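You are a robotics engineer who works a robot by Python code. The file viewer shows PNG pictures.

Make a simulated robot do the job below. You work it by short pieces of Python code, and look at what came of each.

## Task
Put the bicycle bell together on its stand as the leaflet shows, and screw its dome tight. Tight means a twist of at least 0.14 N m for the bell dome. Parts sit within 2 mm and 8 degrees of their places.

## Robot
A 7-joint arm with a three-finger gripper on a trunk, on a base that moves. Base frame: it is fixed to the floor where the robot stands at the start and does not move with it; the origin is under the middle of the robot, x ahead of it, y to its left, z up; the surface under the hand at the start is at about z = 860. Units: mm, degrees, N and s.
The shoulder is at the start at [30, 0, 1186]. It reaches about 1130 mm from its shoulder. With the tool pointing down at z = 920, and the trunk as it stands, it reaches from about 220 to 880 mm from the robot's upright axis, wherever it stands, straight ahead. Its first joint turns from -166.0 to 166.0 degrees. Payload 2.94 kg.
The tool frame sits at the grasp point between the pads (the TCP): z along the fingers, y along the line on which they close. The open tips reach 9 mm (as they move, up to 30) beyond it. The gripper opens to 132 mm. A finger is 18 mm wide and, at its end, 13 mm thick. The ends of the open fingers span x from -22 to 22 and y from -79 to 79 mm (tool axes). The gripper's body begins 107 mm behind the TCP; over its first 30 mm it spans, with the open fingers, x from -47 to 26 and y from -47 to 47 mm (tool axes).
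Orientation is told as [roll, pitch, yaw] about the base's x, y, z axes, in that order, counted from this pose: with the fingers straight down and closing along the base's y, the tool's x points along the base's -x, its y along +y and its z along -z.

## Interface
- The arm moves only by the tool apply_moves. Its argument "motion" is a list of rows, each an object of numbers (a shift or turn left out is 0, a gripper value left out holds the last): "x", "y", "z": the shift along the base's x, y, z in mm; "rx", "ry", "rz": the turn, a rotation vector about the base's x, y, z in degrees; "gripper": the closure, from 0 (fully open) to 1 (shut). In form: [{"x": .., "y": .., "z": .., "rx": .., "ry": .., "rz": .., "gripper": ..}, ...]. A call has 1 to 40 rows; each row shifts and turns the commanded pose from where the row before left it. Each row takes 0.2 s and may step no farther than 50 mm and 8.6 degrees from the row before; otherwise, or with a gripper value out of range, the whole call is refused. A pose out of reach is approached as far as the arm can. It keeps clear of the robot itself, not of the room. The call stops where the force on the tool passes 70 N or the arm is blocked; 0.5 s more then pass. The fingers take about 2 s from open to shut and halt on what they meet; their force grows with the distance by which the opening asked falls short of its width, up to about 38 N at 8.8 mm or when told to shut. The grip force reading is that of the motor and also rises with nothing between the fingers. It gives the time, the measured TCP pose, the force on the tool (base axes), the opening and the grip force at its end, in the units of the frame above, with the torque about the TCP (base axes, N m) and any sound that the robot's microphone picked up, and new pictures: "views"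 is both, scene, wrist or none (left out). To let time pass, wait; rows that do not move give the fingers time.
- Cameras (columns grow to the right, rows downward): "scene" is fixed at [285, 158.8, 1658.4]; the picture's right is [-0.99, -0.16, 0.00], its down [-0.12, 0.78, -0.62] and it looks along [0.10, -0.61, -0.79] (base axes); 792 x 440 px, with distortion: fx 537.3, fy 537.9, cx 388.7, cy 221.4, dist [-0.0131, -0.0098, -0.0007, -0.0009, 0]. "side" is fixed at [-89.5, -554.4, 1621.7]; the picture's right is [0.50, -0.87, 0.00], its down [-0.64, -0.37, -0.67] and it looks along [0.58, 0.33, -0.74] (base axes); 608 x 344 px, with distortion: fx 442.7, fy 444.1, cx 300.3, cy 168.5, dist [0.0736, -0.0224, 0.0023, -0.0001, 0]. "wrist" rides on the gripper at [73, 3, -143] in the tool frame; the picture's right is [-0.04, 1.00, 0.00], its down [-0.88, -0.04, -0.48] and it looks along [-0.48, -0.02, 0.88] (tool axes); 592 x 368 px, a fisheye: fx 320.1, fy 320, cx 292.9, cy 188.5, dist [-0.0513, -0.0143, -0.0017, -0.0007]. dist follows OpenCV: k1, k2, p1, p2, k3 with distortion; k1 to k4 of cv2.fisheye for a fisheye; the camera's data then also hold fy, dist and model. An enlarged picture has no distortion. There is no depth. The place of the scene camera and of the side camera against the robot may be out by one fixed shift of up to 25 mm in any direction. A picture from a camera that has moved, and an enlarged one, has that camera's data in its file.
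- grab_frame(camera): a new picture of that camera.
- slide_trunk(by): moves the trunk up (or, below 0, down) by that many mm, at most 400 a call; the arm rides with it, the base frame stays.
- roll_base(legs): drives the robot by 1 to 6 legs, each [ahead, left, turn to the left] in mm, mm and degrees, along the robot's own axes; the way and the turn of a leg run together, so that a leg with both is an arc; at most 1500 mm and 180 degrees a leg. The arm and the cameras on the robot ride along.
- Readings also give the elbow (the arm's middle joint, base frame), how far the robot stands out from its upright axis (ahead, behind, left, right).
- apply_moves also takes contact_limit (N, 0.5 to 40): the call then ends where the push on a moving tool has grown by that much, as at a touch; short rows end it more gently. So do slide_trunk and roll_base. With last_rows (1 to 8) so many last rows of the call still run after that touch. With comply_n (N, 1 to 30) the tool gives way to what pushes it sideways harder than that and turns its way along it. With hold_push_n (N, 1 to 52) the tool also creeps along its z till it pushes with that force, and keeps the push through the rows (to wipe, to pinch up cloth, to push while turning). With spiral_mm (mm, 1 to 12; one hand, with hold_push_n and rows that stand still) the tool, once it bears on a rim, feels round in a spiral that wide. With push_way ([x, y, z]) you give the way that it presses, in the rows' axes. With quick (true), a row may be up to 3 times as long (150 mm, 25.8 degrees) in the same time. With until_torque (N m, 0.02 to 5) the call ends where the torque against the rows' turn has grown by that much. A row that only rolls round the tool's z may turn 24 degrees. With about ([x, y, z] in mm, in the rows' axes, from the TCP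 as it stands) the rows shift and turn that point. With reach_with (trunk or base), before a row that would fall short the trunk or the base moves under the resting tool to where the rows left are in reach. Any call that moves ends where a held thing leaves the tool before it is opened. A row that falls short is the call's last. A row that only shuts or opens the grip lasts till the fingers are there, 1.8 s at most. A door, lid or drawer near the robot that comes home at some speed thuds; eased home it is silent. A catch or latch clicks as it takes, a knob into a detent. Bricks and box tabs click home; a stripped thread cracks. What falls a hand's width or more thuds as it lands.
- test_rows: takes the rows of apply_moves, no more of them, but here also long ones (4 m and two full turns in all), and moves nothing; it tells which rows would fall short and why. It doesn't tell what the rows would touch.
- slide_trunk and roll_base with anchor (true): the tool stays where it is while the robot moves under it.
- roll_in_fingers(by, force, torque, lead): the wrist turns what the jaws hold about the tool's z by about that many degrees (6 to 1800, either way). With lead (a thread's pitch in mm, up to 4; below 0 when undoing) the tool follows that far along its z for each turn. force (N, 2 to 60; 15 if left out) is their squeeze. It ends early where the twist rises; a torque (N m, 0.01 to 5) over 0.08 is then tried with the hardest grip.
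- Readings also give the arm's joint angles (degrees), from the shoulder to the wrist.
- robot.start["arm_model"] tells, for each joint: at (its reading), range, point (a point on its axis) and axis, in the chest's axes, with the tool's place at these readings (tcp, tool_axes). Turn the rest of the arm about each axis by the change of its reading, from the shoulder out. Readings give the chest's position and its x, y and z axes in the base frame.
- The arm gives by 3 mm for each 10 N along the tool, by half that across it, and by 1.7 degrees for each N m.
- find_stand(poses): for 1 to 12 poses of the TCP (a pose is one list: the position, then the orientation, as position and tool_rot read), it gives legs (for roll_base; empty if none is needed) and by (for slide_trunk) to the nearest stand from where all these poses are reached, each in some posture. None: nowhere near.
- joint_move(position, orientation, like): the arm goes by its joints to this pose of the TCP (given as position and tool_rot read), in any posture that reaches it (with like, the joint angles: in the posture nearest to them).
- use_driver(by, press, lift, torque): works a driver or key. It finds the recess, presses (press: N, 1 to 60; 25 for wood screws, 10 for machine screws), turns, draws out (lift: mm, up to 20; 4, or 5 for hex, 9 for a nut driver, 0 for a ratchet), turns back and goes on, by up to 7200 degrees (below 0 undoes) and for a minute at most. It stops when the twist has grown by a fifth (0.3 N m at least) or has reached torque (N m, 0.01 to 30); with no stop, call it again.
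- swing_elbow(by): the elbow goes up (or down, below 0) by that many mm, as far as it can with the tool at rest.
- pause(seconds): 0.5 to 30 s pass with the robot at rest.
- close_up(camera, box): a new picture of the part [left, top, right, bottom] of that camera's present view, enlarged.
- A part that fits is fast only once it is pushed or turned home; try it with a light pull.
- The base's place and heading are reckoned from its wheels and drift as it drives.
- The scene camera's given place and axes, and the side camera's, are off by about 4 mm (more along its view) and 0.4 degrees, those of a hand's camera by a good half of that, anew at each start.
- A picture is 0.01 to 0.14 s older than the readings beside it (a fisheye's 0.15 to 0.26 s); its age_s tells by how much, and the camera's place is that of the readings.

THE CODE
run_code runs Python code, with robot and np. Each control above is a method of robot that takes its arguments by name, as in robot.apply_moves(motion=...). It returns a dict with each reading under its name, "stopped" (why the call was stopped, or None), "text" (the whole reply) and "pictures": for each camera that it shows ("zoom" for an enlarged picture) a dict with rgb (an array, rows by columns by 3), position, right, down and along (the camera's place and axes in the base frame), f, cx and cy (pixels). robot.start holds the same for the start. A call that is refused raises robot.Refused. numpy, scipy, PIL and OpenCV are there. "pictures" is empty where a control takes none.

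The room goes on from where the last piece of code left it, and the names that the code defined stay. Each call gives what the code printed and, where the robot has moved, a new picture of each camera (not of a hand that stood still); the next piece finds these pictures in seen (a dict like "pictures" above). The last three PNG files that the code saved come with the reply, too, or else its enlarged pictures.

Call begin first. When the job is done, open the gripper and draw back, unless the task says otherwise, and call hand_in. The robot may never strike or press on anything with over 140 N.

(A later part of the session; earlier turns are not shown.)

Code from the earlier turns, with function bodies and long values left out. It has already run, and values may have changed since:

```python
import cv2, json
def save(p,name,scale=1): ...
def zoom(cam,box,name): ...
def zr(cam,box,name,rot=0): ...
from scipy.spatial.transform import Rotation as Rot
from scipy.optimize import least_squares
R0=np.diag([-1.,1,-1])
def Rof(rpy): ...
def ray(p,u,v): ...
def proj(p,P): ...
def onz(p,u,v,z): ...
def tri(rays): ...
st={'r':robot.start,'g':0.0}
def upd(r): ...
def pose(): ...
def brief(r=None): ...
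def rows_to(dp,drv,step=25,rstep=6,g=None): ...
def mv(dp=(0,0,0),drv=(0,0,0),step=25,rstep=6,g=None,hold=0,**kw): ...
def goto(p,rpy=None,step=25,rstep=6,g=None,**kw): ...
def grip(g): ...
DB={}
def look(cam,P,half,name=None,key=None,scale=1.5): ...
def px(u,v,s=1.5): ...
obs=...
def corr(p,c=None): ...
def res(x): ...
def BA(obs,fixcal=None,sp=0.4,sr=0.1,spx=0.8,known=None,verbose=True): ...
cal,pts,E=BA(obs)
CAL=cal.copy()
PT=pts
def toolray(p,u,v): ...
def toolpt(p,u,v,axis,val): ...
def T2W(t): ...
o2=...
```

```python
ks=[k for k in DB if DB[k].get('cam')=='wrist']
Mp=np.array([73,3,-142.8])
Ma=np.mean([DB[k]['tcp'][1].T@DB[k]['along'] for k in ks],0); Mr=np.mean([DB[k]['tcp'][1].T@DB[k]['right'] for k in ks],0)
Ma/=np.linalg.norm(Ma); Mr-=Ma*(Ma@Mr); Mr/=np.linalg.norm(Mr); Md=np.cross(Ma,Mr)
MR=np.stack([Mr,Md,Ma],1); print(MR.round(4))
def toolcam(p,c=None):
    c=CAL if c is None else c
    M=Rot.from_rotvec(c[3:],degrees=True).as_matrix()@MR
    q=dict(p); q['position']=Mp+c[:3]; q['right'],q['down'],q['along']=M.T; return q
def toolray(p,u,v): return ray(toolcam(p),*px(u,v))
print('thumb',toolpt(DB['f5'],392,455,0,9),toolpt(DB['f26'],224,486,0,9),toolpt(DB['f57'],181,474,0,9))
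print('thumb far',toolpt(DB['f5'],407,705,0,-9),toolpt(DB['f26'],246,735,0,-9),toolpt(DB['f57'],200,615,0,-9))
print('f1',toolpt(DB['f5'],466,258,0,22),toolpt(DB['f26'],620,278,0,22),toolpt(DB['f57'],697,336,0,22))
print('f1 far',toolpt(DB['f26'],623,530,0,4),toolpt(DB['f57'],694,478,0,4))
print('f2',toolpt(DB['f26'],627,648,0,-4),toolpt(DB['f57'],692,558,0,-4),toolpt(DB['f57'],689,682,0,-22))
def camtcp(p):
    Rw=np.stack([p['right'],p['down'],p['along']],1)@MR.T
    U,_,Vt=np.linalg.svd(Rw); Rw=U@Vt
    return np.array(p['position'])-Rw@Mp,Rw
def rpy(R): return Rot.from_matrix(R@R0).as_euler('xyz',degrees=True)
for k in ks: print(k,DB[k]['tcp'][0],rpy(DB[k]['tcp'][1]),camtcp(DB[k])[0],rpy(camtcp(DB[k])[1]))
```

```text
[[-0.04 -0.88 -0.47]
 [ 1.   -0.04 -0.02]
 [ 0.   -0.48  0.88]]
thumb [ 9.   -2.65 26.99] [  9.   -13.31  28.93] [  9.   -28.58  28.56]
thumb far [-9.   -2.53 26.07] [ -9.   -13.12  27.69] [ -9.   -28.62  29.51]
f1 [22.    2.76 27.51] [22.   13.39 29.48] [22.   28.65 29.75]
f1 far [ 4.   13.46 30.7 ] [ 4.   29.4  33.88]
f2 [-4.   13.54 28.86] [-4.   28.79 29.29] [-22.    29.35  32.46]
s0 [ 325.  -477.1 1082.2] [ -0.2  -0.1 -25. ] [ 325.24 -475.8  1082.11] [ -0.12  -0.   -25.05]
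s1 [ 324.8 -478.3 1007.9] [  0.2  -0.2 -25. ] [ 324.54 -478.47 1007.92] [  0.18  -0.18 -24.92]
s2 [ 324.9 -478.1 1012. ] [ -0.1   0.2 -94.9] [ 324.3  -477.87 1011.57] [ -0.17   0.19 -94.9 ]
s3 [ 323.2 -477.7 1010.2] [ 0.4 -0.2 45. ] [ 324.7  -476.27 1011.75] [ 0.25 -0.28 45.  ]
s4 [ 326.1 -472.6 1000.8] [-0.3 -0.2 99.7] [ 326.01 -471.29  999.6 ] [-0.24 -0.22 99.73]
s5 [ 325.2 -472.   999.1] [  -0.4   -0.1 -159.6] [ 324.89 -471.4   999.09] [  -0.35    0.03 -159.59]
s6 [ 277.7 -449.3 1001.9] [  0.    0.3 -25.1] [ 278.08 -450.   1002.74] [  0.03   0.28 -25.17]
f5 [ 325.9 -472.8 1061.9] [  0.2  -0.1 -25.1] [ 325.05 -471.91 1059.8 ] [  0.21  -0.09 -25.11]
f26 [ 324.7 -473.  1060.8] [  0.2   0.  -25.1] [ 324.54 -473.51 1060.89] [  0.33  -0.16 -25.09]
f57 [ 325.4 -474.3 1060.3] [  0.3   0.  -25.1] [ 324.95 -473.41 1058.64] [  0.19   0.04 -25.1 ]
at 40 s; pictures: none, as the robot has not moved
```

```python
cmd={'P':np.array([325.2,-473.1,1060.6]),'R':Rof([0.22,-0.07,-25.1])}
def resync():
    f=robot.grab_frame(camera='wrist')['pictures']['wrist']; Pc,Rc=camtcp(f); P,R=pose()
    cmd['P']=0.5*(P+Pc); cmd['R']=Rot.from_matrix([R,Rc]).mean().as_matrix()
def mv(dp=(0,0,0),drv=(0,0,0),step=25,rstep=6,g=None,hold=0,**kw):
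    rows=rows_to(np.array(dp,float),np.array(drv,float),step,rstep,g)+[{'x':0}]*hold
    for i in range(0,len(rows),40):
        r=upd(robot.apply_moves(motion=rows[i:i+40],**kw))
        if r['stopped']:
            print('STOP',r['stopped']); resync(); return r
    cmd['P']=cmd['P']+np.array(dp,float); cmd['R']=Rot.from_rotvec(drv,degrees=True).as_matrix()@cmd['R']
    return r
def goto(p,o=None,step=25,rstep=6,g=None,**kw):
    drv=np.zeros(3) if o is None else Rot.from_matrix(Rof(o)@cmd['R'].T).as_rotvec(degrees=True)
    return mv(np.array(p,float)-cmd['P'],drv,step,rstep,g,**kw)
def look(cam,P,half,name=None,key=None,scale=1.5):
    f=robot.grab_frame(camera=cam)['pictures'][cam]
    u,v=proj(f,P)[0]
    H,W=f['rgb'].shape[:2]
    u=min(max(u,half),W-half); v=min(max(v,half),H-half)
    r=robot.close_up(camera=cam,box=[int(round(u-half)),int(round(v-half)),int(round(u+half)),int(round(v+half))])
    p=r['pictures']['zoom']; p['tcp']=pose(); p['cam']=cam; p['cmd']=(cmd['P'].copy(),cmd['R'].copy())
    if name: save(p,name,scale)
    if key: DB[key]=p
    return p
def T2W(t): return cmd['P']+cmd['R']@np.array(t,float)
def brief(r=None):
    r=r or st['r']
    print('t',r['t'],'cmd',cmd['P'],rpy(cmd['R']),'pos',r['position'],r['tool_rot'],'F',r['wrist_force'],'T',r['ft_torque'],'w',r['grip_width'],'ff',r['finger_force'],'stop',r['stopped'], r.get('sound',''))
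goto([400,-350,1060],[0,0,-25],g=0.0)
goto([525,-150,1000],[0,0,-25]); mv(hold=2); brief()
look('wrist',[545,-145,872],60,'a.png','t0')
```

```text
t 45.0 cmd [ 525. -150. 1000.] [  0.   0. -25.] pos [525.5, -150.4, 1000.0] [-0.3, -0.4, -24.7] F [-0.6, -0.8, -0.4] T [-0.04, 0.01, 0.0] w 131.4 ff 0.0 stop None
at 45 s; pictures: scene, wrist, side, a.png
```

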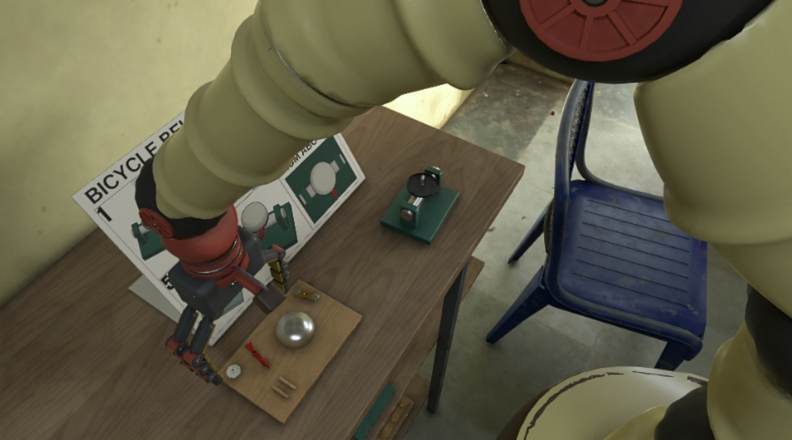

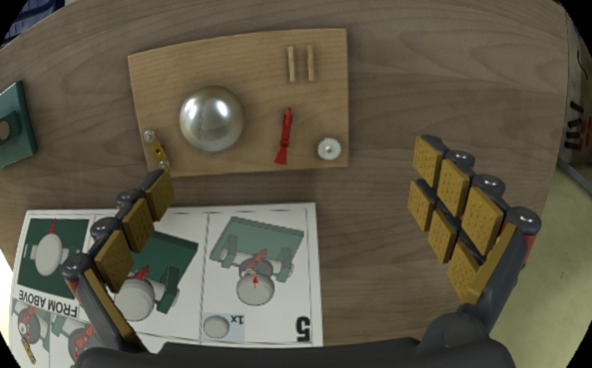

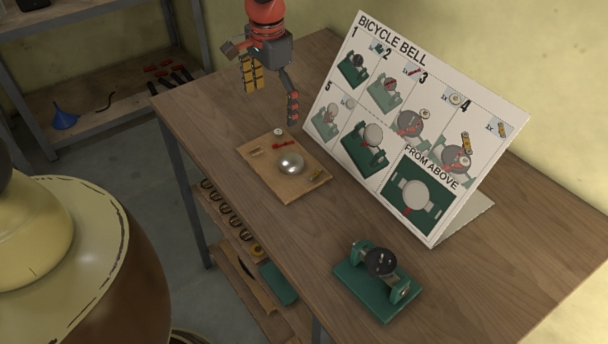

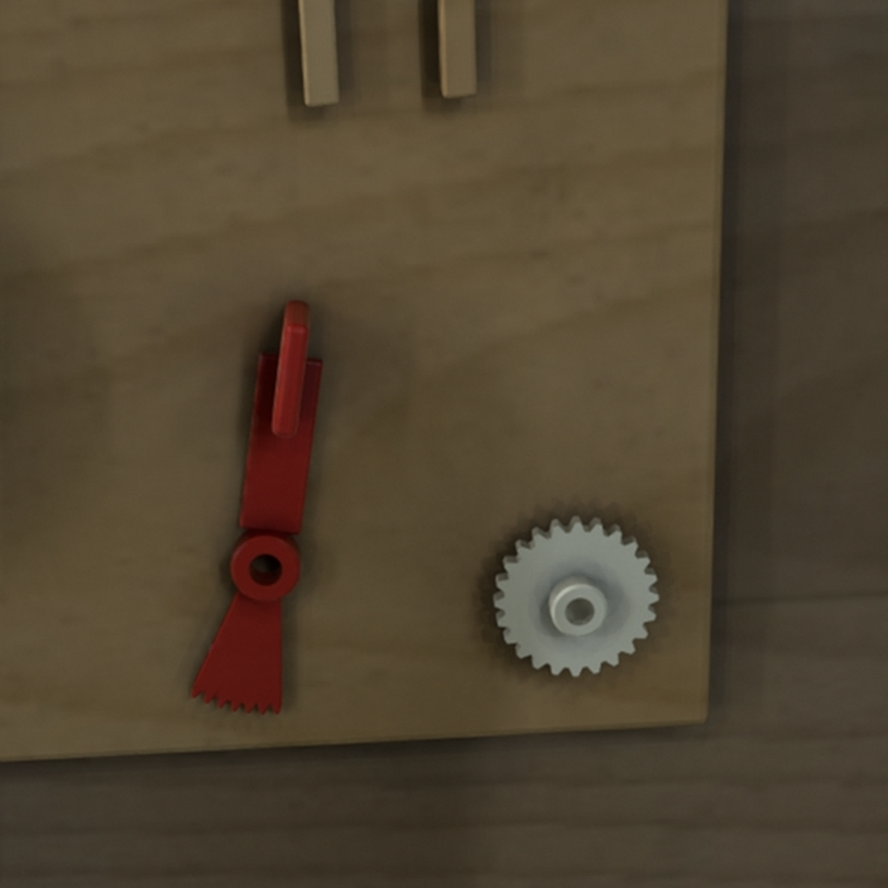

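```python
L=onz(corr(DB['t0']),*px(420,560),870); print(L)
goto([510,-140,945],[0,0,-85],rstep=8); mv(hold=2); brief(); look('wrist',L,65,'a.png','t1')
goto([515,-165,945],[0,0,40],rstep=8); mv(hold=2); brief(); look('wrist',L,65,'b.png','t2')
goto([470,-125,935],[0,0,-25],rstep=8); mv(hold=2); brief(); look('wrist',L,65,'c.png','t3')
```

```text
[ 553.78 -150.    870.  ]
t 47.7 cmd [ 510. -140.  945.] [  0.   0. -85.] pos [510.5, -139.4, 944.8] [0.1, -0.1, -85.0] F [0.0, -0.3, 0.4] T [-0.01, 0.03, 0.0] w 131.4 ff 0.0 stop None 
t 52.1 cmd [ 515. -165.  945.] [ 0.  0. 40.] pos [515.3, -166.1, 944.7] [0.1, -0.3, 39.9] F [-0.8, -0.5, -0.8] T [0.02, 0.01, -0.03] w 132.4 ff 0.2 stop None 
t 55.2 cmd [ 470. -125.  935.] [  0.   0. -25.] pos [471.2, -125.7, 935.1] [-0.3, -0.1, -24.8] F [0.3, -0.1, 0.5] T [0.02, 0.01, 0.02] w 132.4 ff 0.0 stop None
at 55 s; pictures: scene, wrist, side, a.png, b.png, c.png
```

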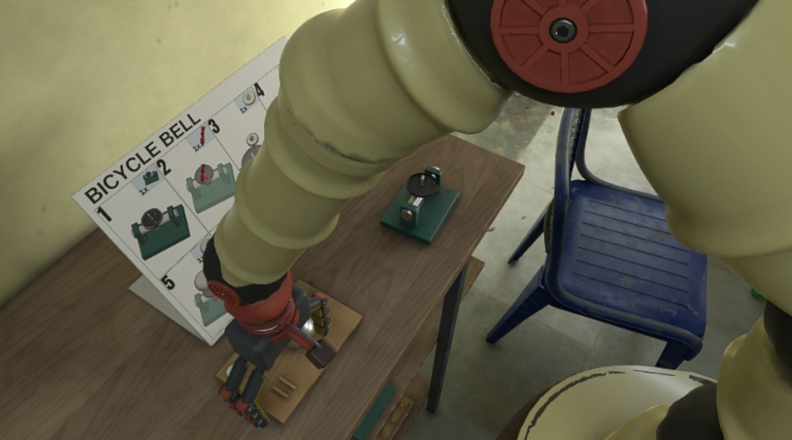

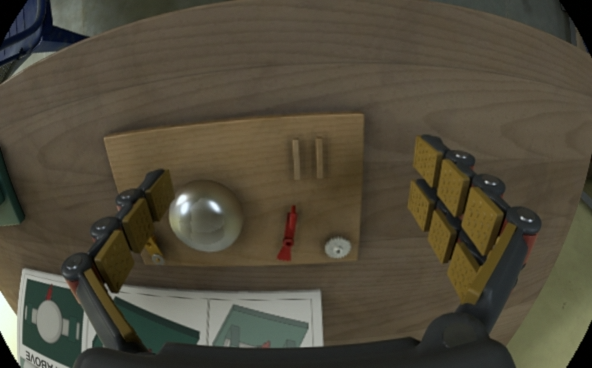

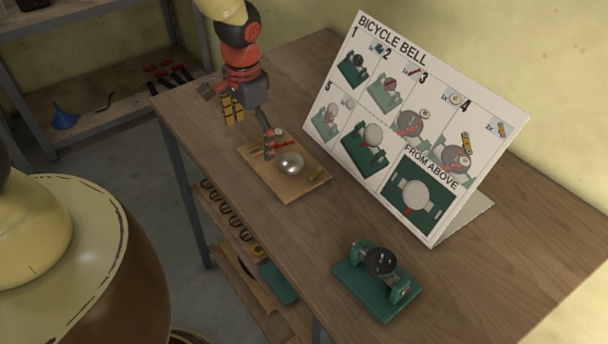

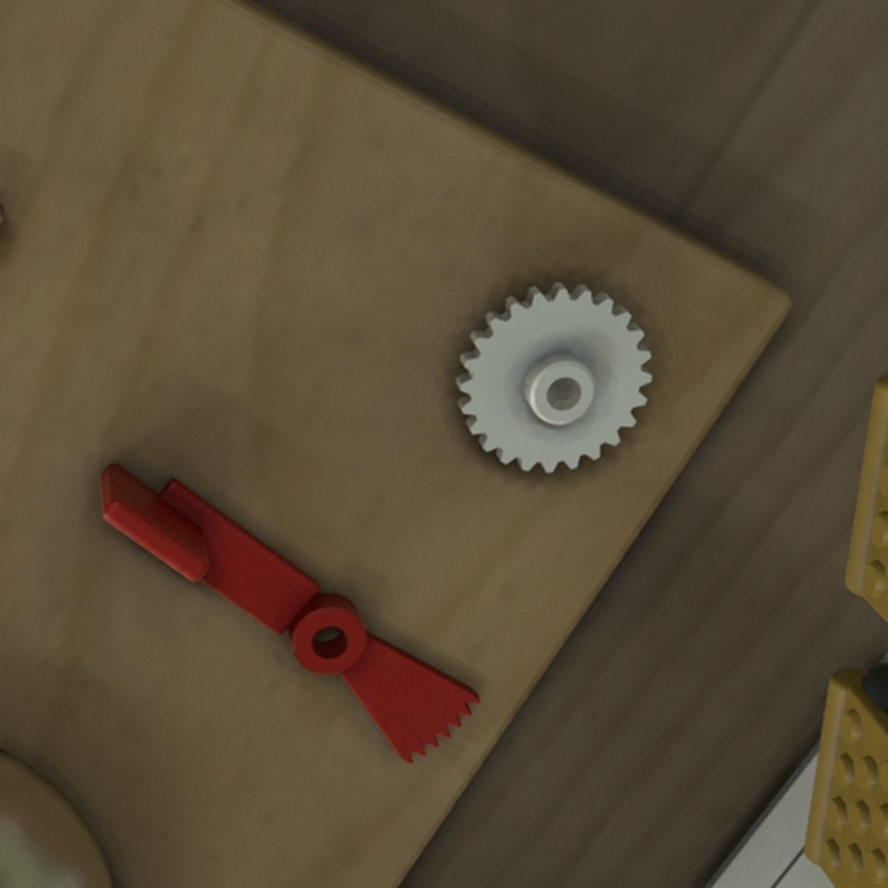

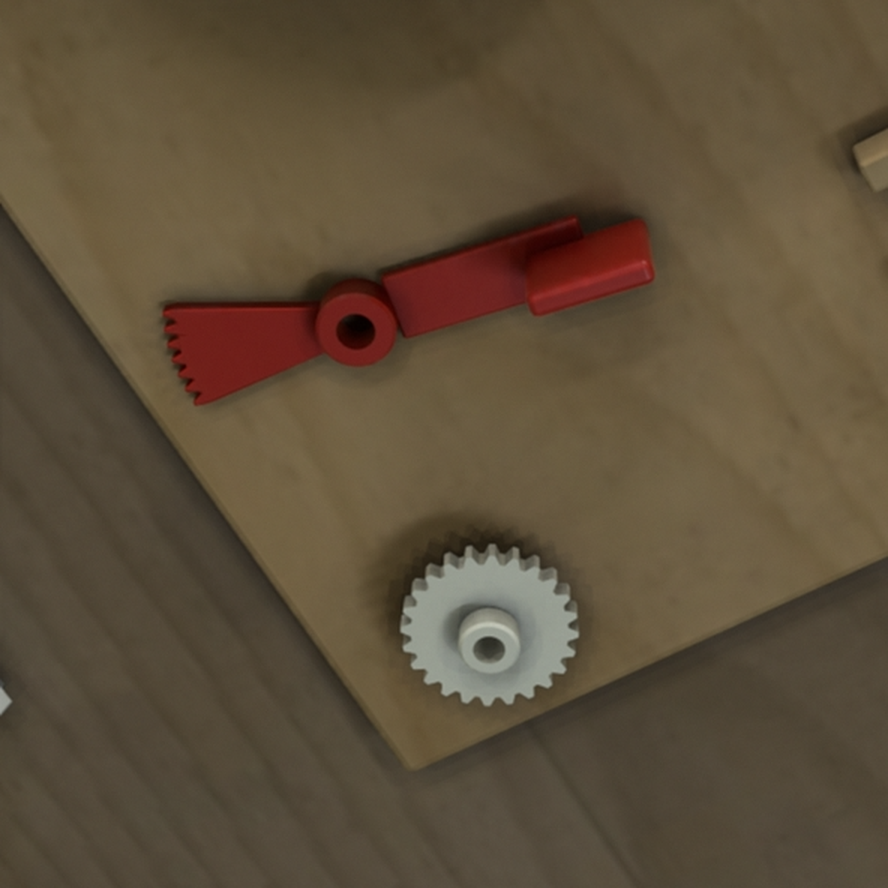

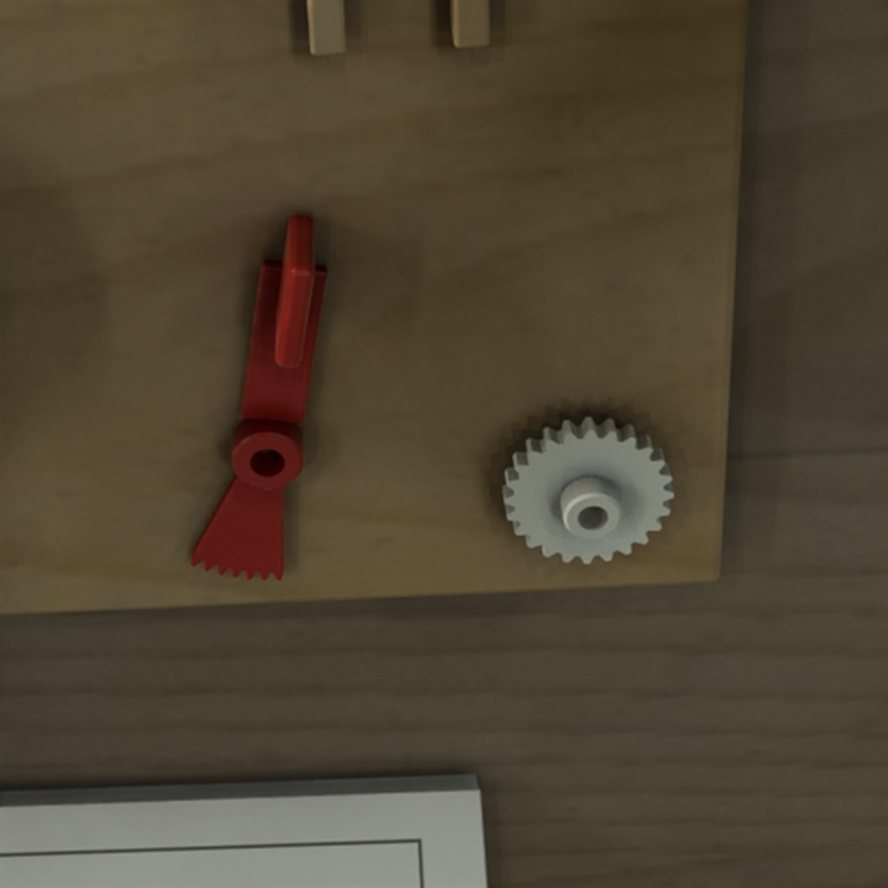

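```python
def prior(p):
    Pc,Rc=camtcp(p); P,R=p['tcp']
    if 'cmd' in p:
        Pm=(P/0.64+Pc/0.36+p['cmd'][0]/0.25)/(1/0.64+1/0.36+1/0.25); sp=0.35
    else:
        Pm=(P/0.64+Pc/0.36)/(1/0.64+1/0.36); sp=0.5
    return Pm,Rot.from_matrix([R,Rc]).mean().as_matrix(),sp
def wcam(p,P=None,R=None,c=None):
    if P is None: P,R,_=prior(p)
    q=toolcam(p,c); q['position']=P+R@q['position']
    for a in ['right','down','along']: q[a]=R@q[a]
    return q
def BA(obs,fixcal=None,sr=0.1,spx=0.8,verbose=True):
    names=sorted({n for k in obs for n in obs[k]}); keys=list(obs)
    X0=np.concatenate([tri([ray(wcam(DB[k]),*px(*obs[k][n])) for k in obs if n in obs[k]])[0] for n in names])
    nv=len(keys); pr=[prior(DB[k]) for k in keys]
    def res(x):
        out=[]; cal=x[:6] if fixcal is None else fixcal
        for j,k in enumerate(keys):
            e=x[6+6*j:12+6*j]; P,R,sp=pr[j]
            q=wcam(DB[k],P+e[:3],Rot.from_rotvec(e[3:],degrees=True).as_matrix()@R,cal)
            ns=list(obs[k]); pts=np.array([x[6+6*nv+3*names.index(n):][:3] for n in ns])
            out+=list(((proj(q,pts)-np.array([px(*obs[k][n]) for n in ns]))/spx).ravel())
            out+=list(e[:3]/sp)+list(e[3:]/sr)
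        out+=list(x[:3]/2.0)+list(x[3:6]/0.25)
        return np.array(out)
    s=least_squares(res,np.concatenate([CAL,np.zeros(6*nv),X0]))
    cov=np.linalg.inv(s.jac.T@s.jac); sd=np.sqrt(np.diag(cov))
    pts={n:s.x[6+6*nv+3*i:][:3] for i,n in enumerate(names)}
    if verbose:
        print('cal',s.x[:6],sd[:6],'cost',s.cost,len(s.fun)-len(s.x))
        for j,k in enumerate(keys): print(k,s.x[6+6*j:12+6*j], (pr[j][0]+s.x[6+6*j:9+6*j]-DB[k]['cmd'][0]) if 'cmd' in DB[k] else '')
        for i,n in enumerate(names): print(n,pts[n],sd[6+6*nv+3*i:][:3])
    return s.x[:6],pts
obs.update(o2)
obs['t0']=dict(hub=(266,568),gear=(579,610),po=(295,331),pi=(285,432),tip1=(194,697),tip2=(278,713),tc=(706,721),al=(260,356),ar=(321,362))
obs['t1']=dict(hub=(329,642),gear=(563,394),po=(111,510),pi=(198,573),tip1=(409,762),tip2=(479,700),tc=(791,302),ar=(173,481))
obs['t2']=dict(hub=(356,331),gear=(489,649),po=(648,271),pi=(537,306),tip1=(165,312),tip2=(197,404),tc=(414,769),al=(577,219))
obs['t3']=dict(hub=(267,463),gear=(592,517),po=(299,273),pi=(288,362),tip1=(193,565),tip2=(280,579),tc=(718,579),al=(262,265),ar=(326,270))
cal,PT=BA(obs)
```

```text
cal [ 1.14  0.83 -0.03 -0.12  0.32  0.08] [0.66 0.49 2.   0.09 0.13 0.21] cost 37.6023928695373 114
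s0 [ 0.33 -0.18 -0.15 -0.03 -0.03  0.04] 
s1 [ 0.08  0.1   0.51 -0.02  0.01  0.04] 
s2 [ 0.    0.26  0.37  0.04 -0.01 -0.08] 
s3 [-0.53 -0.87 -0.49 -0.04 -0.    0.03] 
s4 [-0.17 -0.07  0.05  0.    0.   -0.02] 
s5 [-0.34  0.03  0.31 -0.01  0.01 -0.02] 
s6 [ 0.18  0.01 -0.41  0.02  0.01  0.02] 
f5 [-0.11 -0.14 -0.04 -0.03  0.04  0.  ] 
f26 [ 0.28  0.41 -0.16  0.05 -0.02 -0.  ] 
f57 [ 0.28  0.47  0.02  0.05 -0.02 -0.  ] 
t0 [ 0.09  0.35  0.13  0.06 -0.02 -0.02] [0.17 0.12 0.02]
t1 [-0.38 -0.09  0.07 -0.03  0.04  0.06] [ 0.32 -0.22  0.1 ]
t2 [ 0.24 -0.2  -0.11 -0.02 -0.04 -0.  ] [ 0.11 -1.11 -0.49]
t3 [ 0.05 -0.06 -0.09  0.01  0.02 -0.06] [ 0.71 -0.66 -0.12]
A [ 291.28 -490.4   930.59] [0.28 0.25 2.4 ]
B [ 296.26 -476.47  930.44] [0.25 0.22 2.4 ]
al [ 520.84 -155.72  869.74] [0.3  0.26 2.31]
ar [ 525.32 -149.38  869.09] [0.31 0.28 2.32]
gear [ 566.48 -133.41  879.91] [0.41 0.33 2.29]
gp [ 330.29 -504.08  943.17] [0.24 0.26 2.37]
hub [ 545.33 -167.87  872.9 ] [0.35 0.31 2.3 ]
lp [ 308.26 -491.36  940.14] [0.23 0.23 2.37]
pi [ 527.98 -155.84  880.9 ] [0.29 0.26 2.27]
po [ 517.66 -148.9   880.63] [0.27 0.25 2.27]
post [ 327.63 -489.71  956.41] [0.21 0.21 2.32]
tc [ 594.11 -125.42  867.47] [0.54 0.41 2.35]
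tip1 [ 557.94 -185.75  869.72] [0.42 0.37 2.33]
tip2 [ 565.43 -176.62  869.72] [0.43 0.36 2.33]
at 55 s; pictures: none, as the robot has not moved
```

```python
CAL=cal.copy()
src=np.float32([(160,386),(805,360),(821,797),(261,823)])
# the plate's true aspect: measure from f57 view
pl=[onz(wcam(DB['f57']),*px(u,v),872) for u,v in [(2,68),(97,478)]]
im=np.rot90(DB['leafabove']['rgb'],2); im=cv2.resize(np.ascontiguousarray(im),None,fx=1.5,fy=1.5,interpolation=cv2.INTER_CUBIC)
for W,H in [(130,90)]:
    s=6
    Hm=cv2.getPerspectiveTransform(src,np.float32([(40,40),(40+W*s,40),(40+W*s,40+H*s),(40,40+H*s)]))
    out=cv2.warpPerspective(im,Hm,(80+W*s,120+H*s)); save(out,'a.png')
    q=cv2.perspectiveTransform(np.float32([[(552,813),(555.5,760),(541,729),(536,786),(576,722),(571,788),(377,595),(652,610),(505,473),(525,730),(526,748),(591,745)]]),Hm)[0]
    print((q-40)/s-[W/2,H/2])
rimB={'s0':(333,237),'s1':(307,193),'s2':(200,441),'s6':(275,250)}
print(tri([ray(wcam(DB[k]),*px(*rimB[k])) for k in rimB]))
def circ(c,r,n=90):
    a=np.linspace(0,2*np.pi,n); return np.array(c)+np.stack([r*np.cos(a),r*np.sin(a),0*a],1)
def overlay(p,q,items,name,scale=1.5):
    im=cv2.resize(np.ascontiguousarray(p['rgb']).astype(np.uint8),None,fx=scale,fy=scale,interpolation=cv2.INTER_CUBIC)
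    for pts,col in items:
        uv=(proj(q,pts)+0.5)*scale-0.5
        if len(uv)==1: cv2.drawMarker(im,tuple(int(round(a)) for a in uv[0]),col,cv2.MARKER_CROSS,12,1)
        else: cv2.polylines(im,[np.round(uv*16).astype(np.int32)],False,col,1,cv2.LINE_AA,4)
    save(im,name)
def pnp(p,o,sr=0.1):
    P,R,sp=prior(p); ns=list(o)
    def res(e):
        q=wcam(p,P+e[:3],Rot.from_rotvec(e[3:],degrees=True).as_matrix()@R)
        return np.concatenate([((proj(q,np.array([PT[n] for n in ns]))-np.array([px(*o[n]) for n in ns]))/0.8).ravel(),e[:3]/0.6,e[3:]/sr])
    s=least_squares(res,np.zeros(6)); e=s.x
    return P+e[:3],Rot.from_rotvec(e[3:],degrees=True).as_matrix()@R,s.fun[:-6]*0.8
P,R,_=pnp(DB['s6'],obs['s6']); c=PT['post'][:2]
overlay(DB['s6'],wcam(DB['s6'],P,R),[(circ([*c,935.4],27),(255,0,0)),(circ([*c,932],27),(0,255,0)),(circ([*c,932],3),(0,255,0)),(circ([*c,936],3),(255,0,0)),(circ([*PT['lp'][:2],932],1.75),(0,255,0)),(circ([*PT['gp'][:2],932],1.5),(0,255,0))],'b.png')
P,R,_=pnp(DB['t3'],obs['t3']); c=PT['gear'][:2]
overlay(DB['t3'],wcam(DB['t3'],P,R),[(circ([*c,875.4],10.5),(255,0,0)),(circ([*c,879.9],3.5),(0,255,0)),(circ([*c,879.9],1.7),(0,255,0)),(circ(PT['hub'],2),(0,255,0))],'c.png')
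```

```text
[[  2.2   45.83]
 [  4.55  33.57]
 [  2.17  26.43]
 [ -0.66  39.34]
 [ 10.23  25.23]
 [  7.3   40.18]
 [-29.21  -3.63]
 [ 29.58   1.9 ]
 [  1.6  -26.48]
 [ -1.45  26.49]
 [ -1.77  30.54]
 [ 13.01  30.54]]
(array([ 303.4 , -478.66,  935.2 ]), array([0.5 , 0.2 , 0.32, 0.01]))
at 55 s; pictures: a.png, b.png, c.png
```

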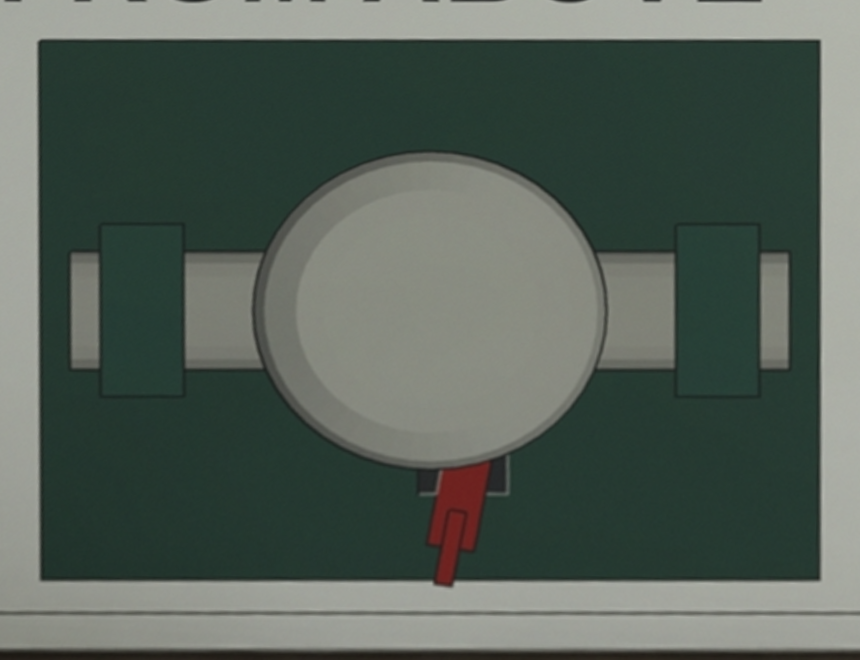

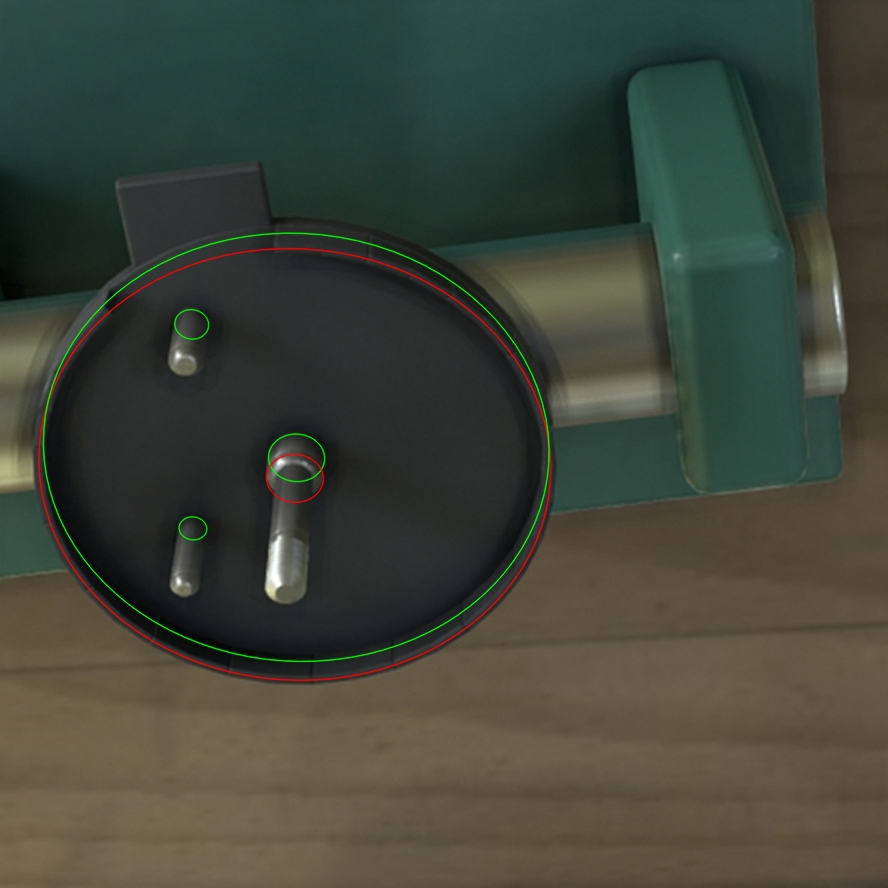

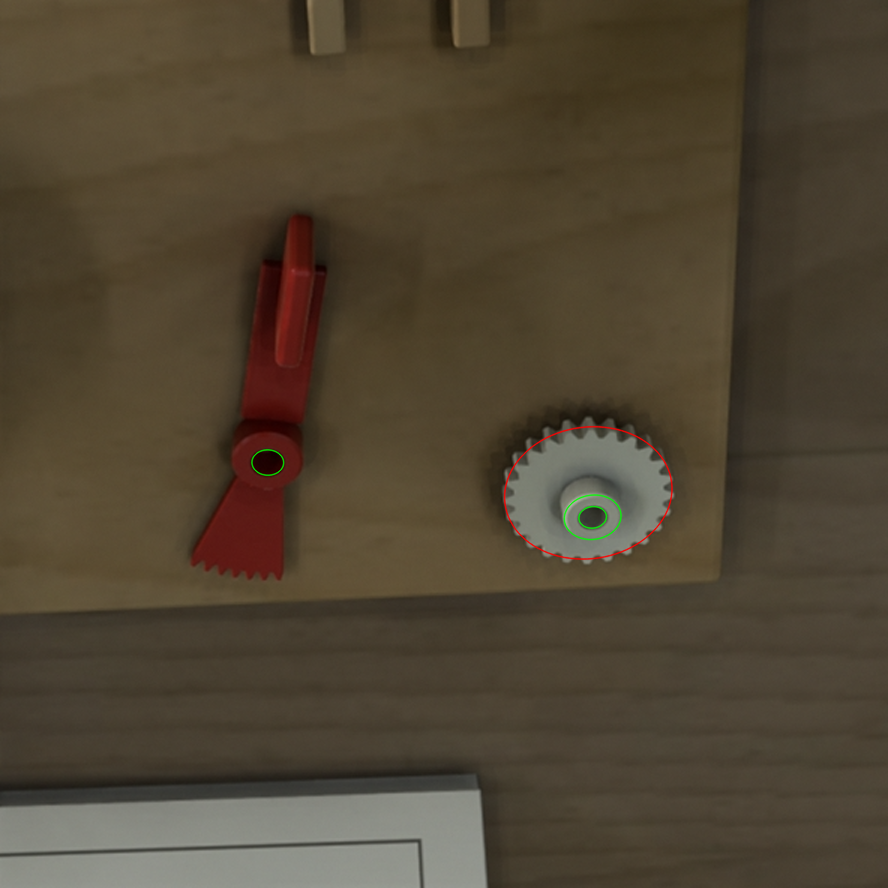

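```python
f=robot.grab_frame(camera='wrist')['pictures']['wrist']
E=onz(f,243,148,868); print(E, onz(f,205,216,880), onz(f,296,160,872),onz(f,245,120,868))
goto([E[0],E[1],935],[0,0,-25]); grip(0.96); goto([E[0],E[1],903]); mv(hold=2); brief()
z0=cmd['P'][2]
log=[]
for i in range(24):
    r=mv((0,0,-0.5),hold=2); log.append((cmd['P'][2],r['position'][2],r['wrist_force'][2]))
    if r['wrist_force'][2]>2.5: break
print(np.array(log)); print(r['text'])
mv((0,0,30))
```

```text
[ 461.67 -161.96  868.  ] [ 491.65 -213.09  880.  ] [ 485.68 -132.12  872.  ] [ 444.44 -150.2   868.  ]
t 59.9 cmd [ 461.67 -161.96  903.  ] [  0.   0. -25.] pos [463.2, -163.2, 903.1] [-0.1, 0.0, -24.8] F [-0.5, 0.0, -0.1] T [0.0, 0.03, 0.04] w 4.9 ff 0.0 stop None 
[[902.5 902.5  -0.7]
 [902.  901.9  -0.2]
 [901.5 901.4  -0.3]
 [901.  900.1   0.1]
 [900.5 899.5  -0.7]
 [900.  899.6  -0.1]
 [899.5 899.5  -0.6]
 [899.  898.4   0.1]
 [898.5 897.9   0.1]
 [898.  897.    0.8]
 [897.5 897.1  -0.3]
 [897.  896.2   0.2]
 [896.5 895.9   0.9]
 [896.  895.9   0.6]
 [895.5 895.9   1.5]
 [895.  895.8   4.7]]
t: 71.3
position: [462.2, -164.0, 895.8]
tool_rot: [0.0, 0.0, -24.8]
wrist_force: [-0.9, 0.3, 4.7]
mean force: [-0.8, 0.94, 4.44]
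ft_torque: [0.03, 0.05, -0.03]
grip_width: 4.9
finger_force: 0.4
joint angles: [20.9, 11.9, 37.3, 105.2, 0.1, 25.5, 3.9]
elbow: [255.2, -88.9, 1522.2]
joints allow a turn about the tool's z of: [160.0, -170.0]
trunk travel left (down, up): [-251.0, 289.0]
robot x, y, heading: [-1.2, -1.0, -0.1]
stands out: [525.0, 270.0, 270.0, 270.0]
chest position: [4.4, -0.8, 1186.6]
chest axes: [[1.0, 0.0, -0.0035], [0.0, 1.0, 0.0001], [0.0035, -0.0001, 1.0]]
at 73 s; pictures: scene, wrist, side
```

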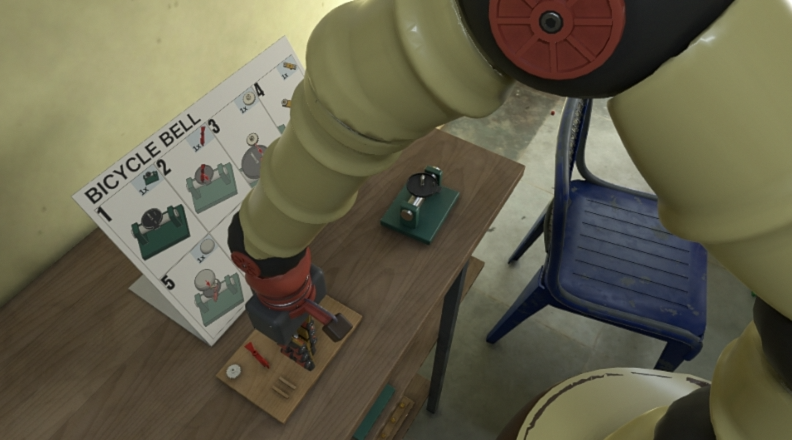

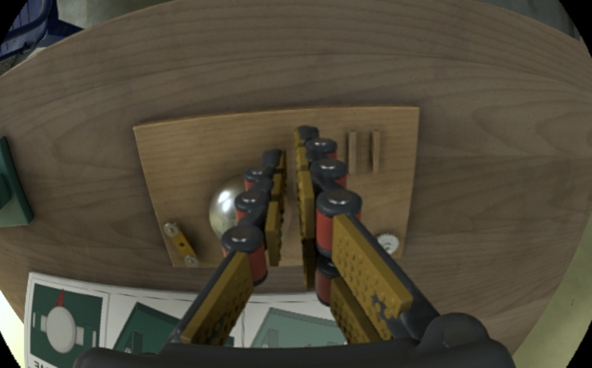

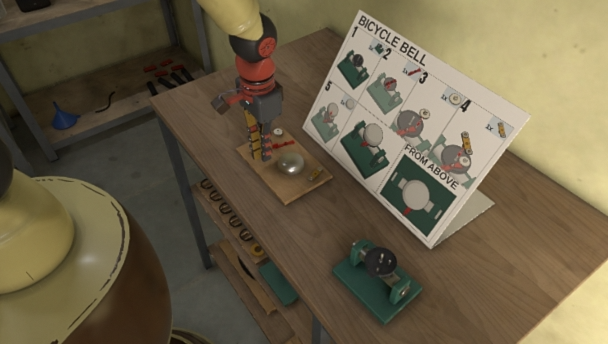

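```python
pc=(PT['pi']+PT['po'])/2
goto([490,-150,960],g=0.89)
goto([490,-150,960],[0,0,60],rstep=8); goto([490,-150,960],[0,0,145.5],rstep=8)
goto([pc[0],pc[1],925],step=10); mv(hold=2); brief(); print(st['r']['joint angles'])
p=look('wrist',T2W([18,0,48]),55,'a.png','l0')
overlay(p,wcam(p),[(PT[n][None],(0,255,0)) for n in ['hub','pi','po','tip1','tip2','al','ar']],'a.png')
look('side',pc,35,'b.png')
```

```text
t 80.9 cmd [ 522.82 -152.37  925.  ] [  0.    0.  145.5] pos [522.3, -152.7, 922.5] [0.1, -0.3, 145.5] F [-0.4, 0.0, 0.2] T [0.0, -0.02, 0.02] w 14.0 ff 0.3 stop None 
[17.5, 15.0, 34.0, 98.2, 0.3, 32.9, -163.2]
at 81 s; pictures: scene, wrist, side, a.png, b.png
```

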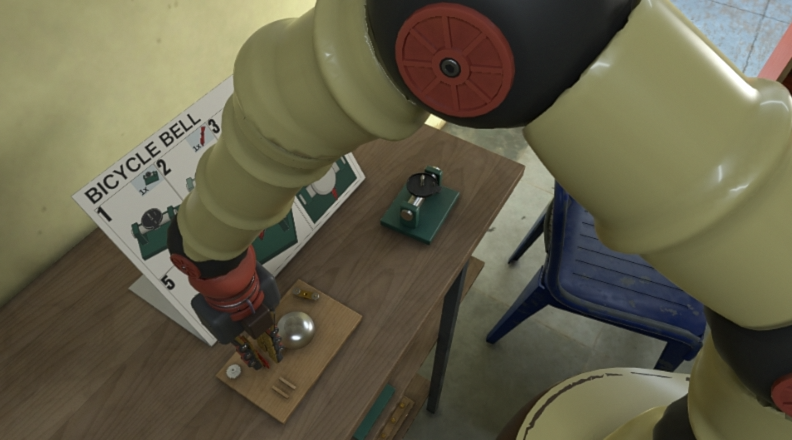

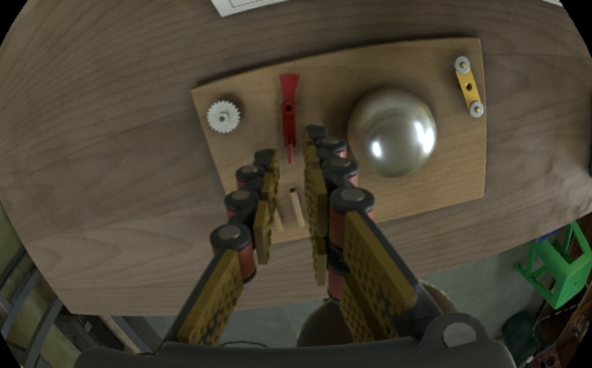

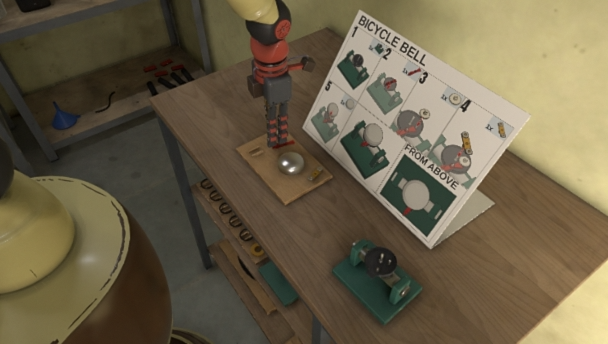

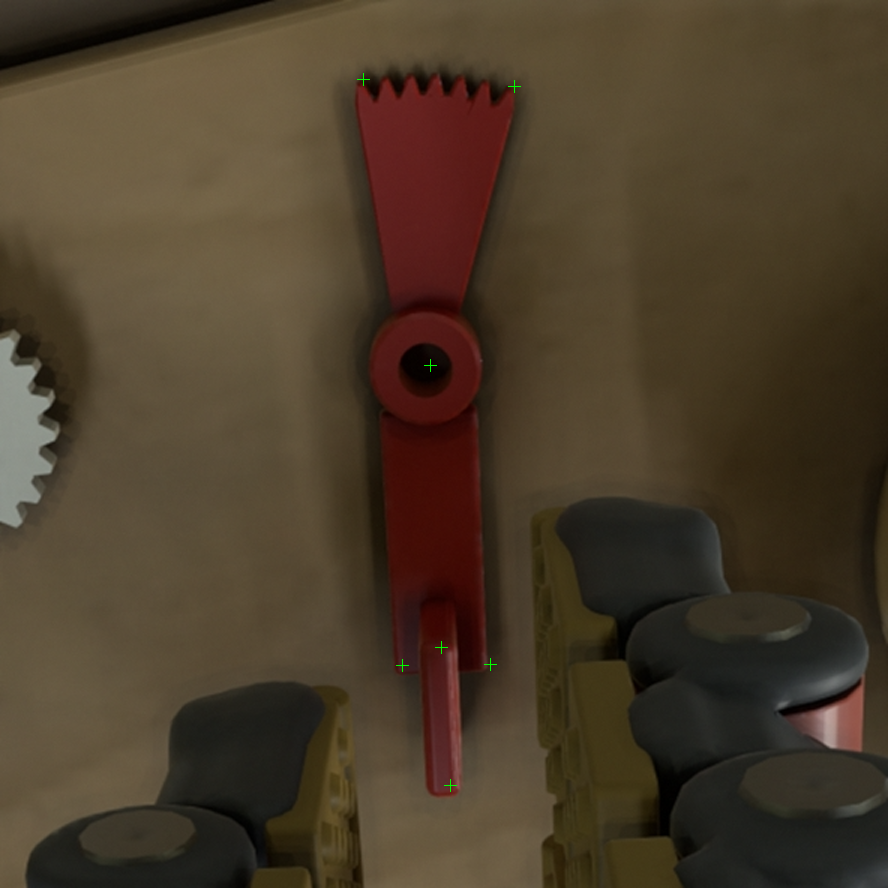

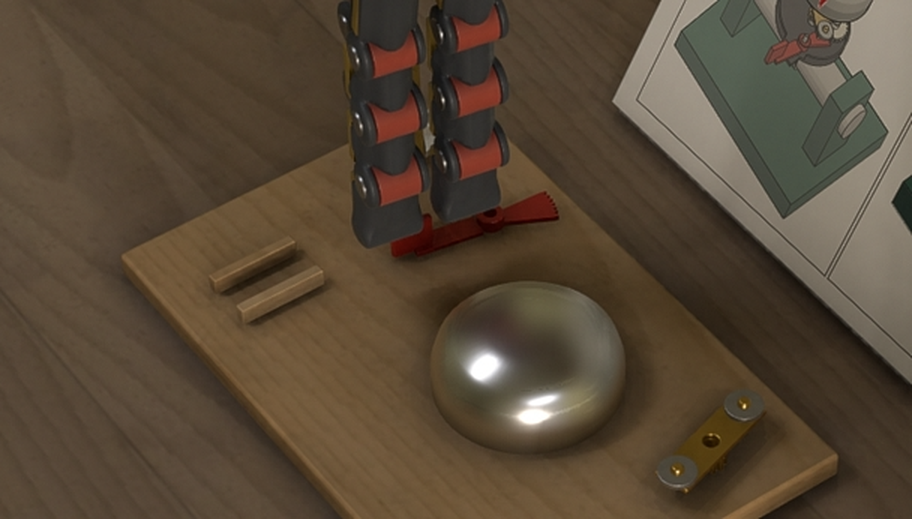

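```python
obs['l0']=dict(hub=(426,370),po=(444,790),pi=(439,650),tip1=(515,90),tip2=(359,83),al=(485,669),ar=(396,671))
cal,PT=BA(obs,verbose=False); CAL=cal.copy(); print(CAL)
for n in ['hub','po','pi','post','lp','gp','gear']: print(n,PT[n])
P,R,e=pnp(DB['l0'],obs['l0']); print(P,rpy(R),e)
for n in ['hub','po','pi']: print(n,R.T@(PT[n]-P))
d=(PT['pi']+PT['po'])/2-P; print(d)
mv((d[0],d[1],903-P[2]),step=5); mv(hold=2); brief()
p=look('wrist',T2W([18,0,30]),55,'a.png','l1')
look('side',pc,25,'b.png')
```

```text
[ 1.17  0.83 -0.03 -0.13  0.31  0.07]
hub [ 545.25 -167.69  873.35]
po [ 517.64 -148.71  881.04]
pi [ 527.96 -155.76  881.18]
post [ 327.66 -489.67  956.5 ]
lp [ 308.29 -491.33  940.25]
gp [ 330.32 -504.04  943.27]
gear [ 566.39 -133.31  880.31]
[ 522.49 -152.72  922.95] [  0.07  -0.32 145.62] [ 0.27 -0.18  0.78 -0.12 -0.78  0.35 -1.3   0.07  0.21 -0.02  0.49 -0.08  0.52 -0.08]
hub [27.51 -0.55 49.45]
po [-6.03 -0.61 41.95]
pi [ 6.47 -0.62 41.73]
[  0.31   0.48 -41.84]
t 82.7 cmd [ 523.13 -151.89  905.05] [  0.    0.  145.5] pos [523.6, -153.1, 904.7] [0.0, -0.3, 145.5] F [-1.2, -0.3, 0.4] T [0.0, 0.02, 0.02] w 14.0 ff 0.2 stop None
at 83 s; pictures: scene, wrist, side, a.png, b.png
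```

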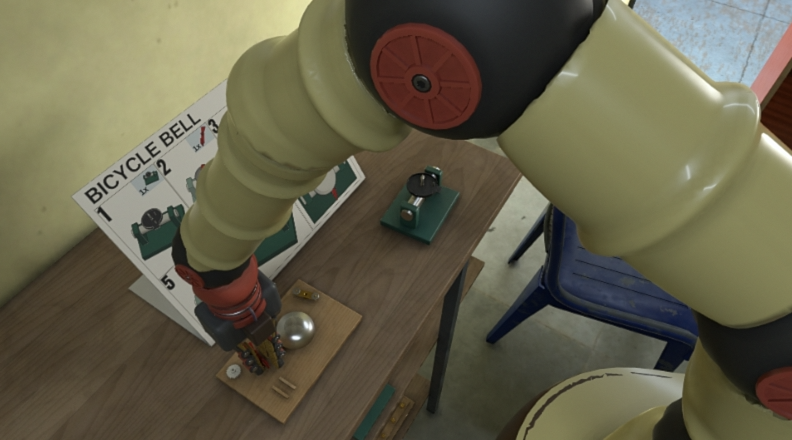

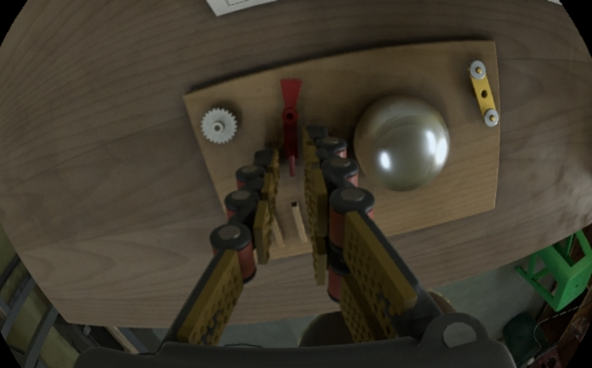

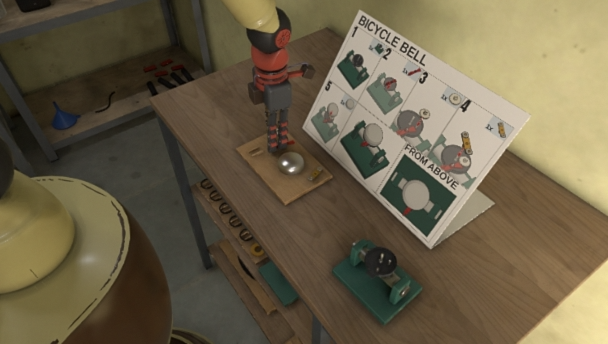

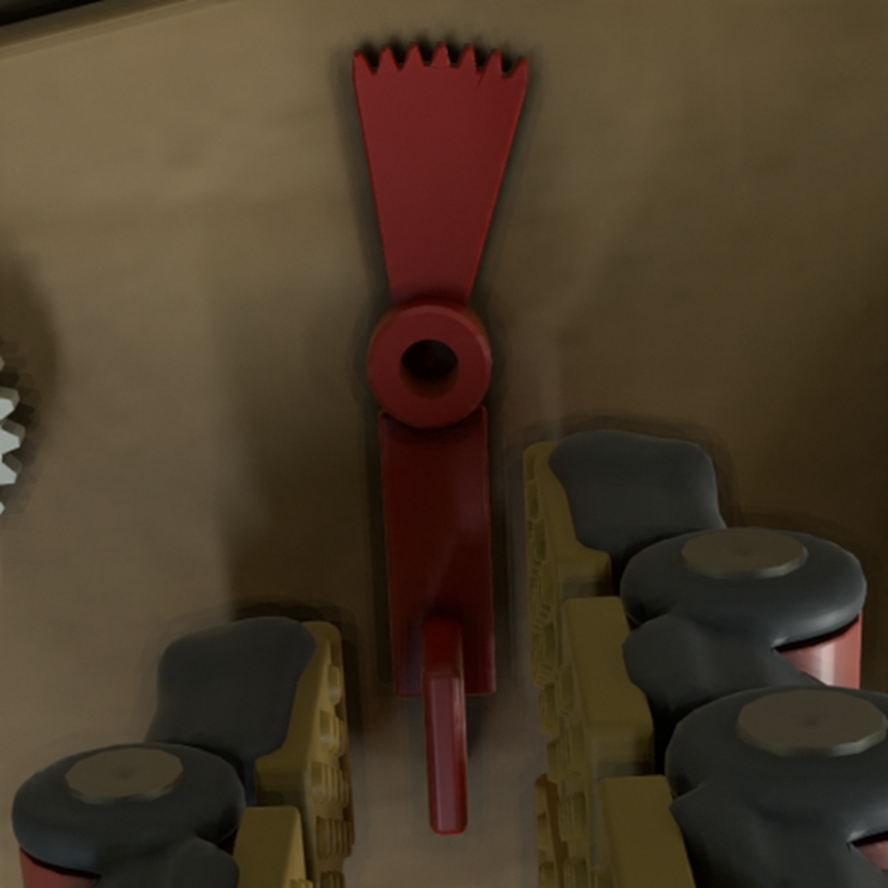

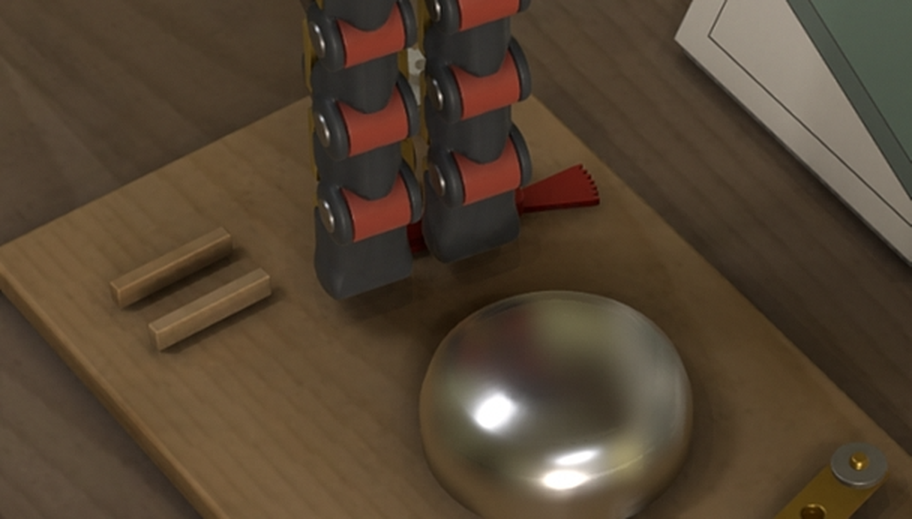

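```python
o=dict(hub=(429,368),po=(449,826),pi=(445,676),tip1=(527,61),tip2=(356,56),al=(494,692),ar=(397,694))
P,R,e=pnp(DB['l1'],o); print(P,rpy(R),e)
for n in ['hub','po','pi']: print(n,R.T@(PT[n]-P))
d=(PT['pi']+PT['po'])/2-P
mv((d[0],d[1],901.3-P[2]),step=5); mv(hold=2); brief()
grip(1.0); mv(hold=3); brief()
p=look('wrist',T2W([18,0,30]),55,'a.png','l2')
```

```text
[ 523.47 -152.16  905.28] [  0.02  -0.25 145.54] [ 0.71  0.47  1.06  0.55 -1.52  0.47 -0.65  0.69 -0.01 -1.04  0.39 -0.62  0.08 -0.57]
hub [26.88  0.47 31.81]
po [-6.65  0.45 24.27]
pi [ 5.84  0.43 24.08]
t 84.0 cmd [ 522.45 -151.97  901.06] [  0.    0.  145.5] pos [522.0, -153.0, 899.2] [0.0, -0.3, 145.5] F [0.8, -0.1, 0.1] T [0.03, 0.01, 0.0] w 14.0 ff 0.1 stop None 
t 86.3 cmd [ 522.45 -151.97  901.06] [  0.    0.  145.5] pos [521.9, -152.5, 899.6] [0.0, -0.5, 145.5] F [1.6, 0.4, 0.2] T [-0.05, 0.0, -0.05] w 2.7 ff 34.9 stop None
at 86 s; pictures: scene, wrist, side, a.png
```

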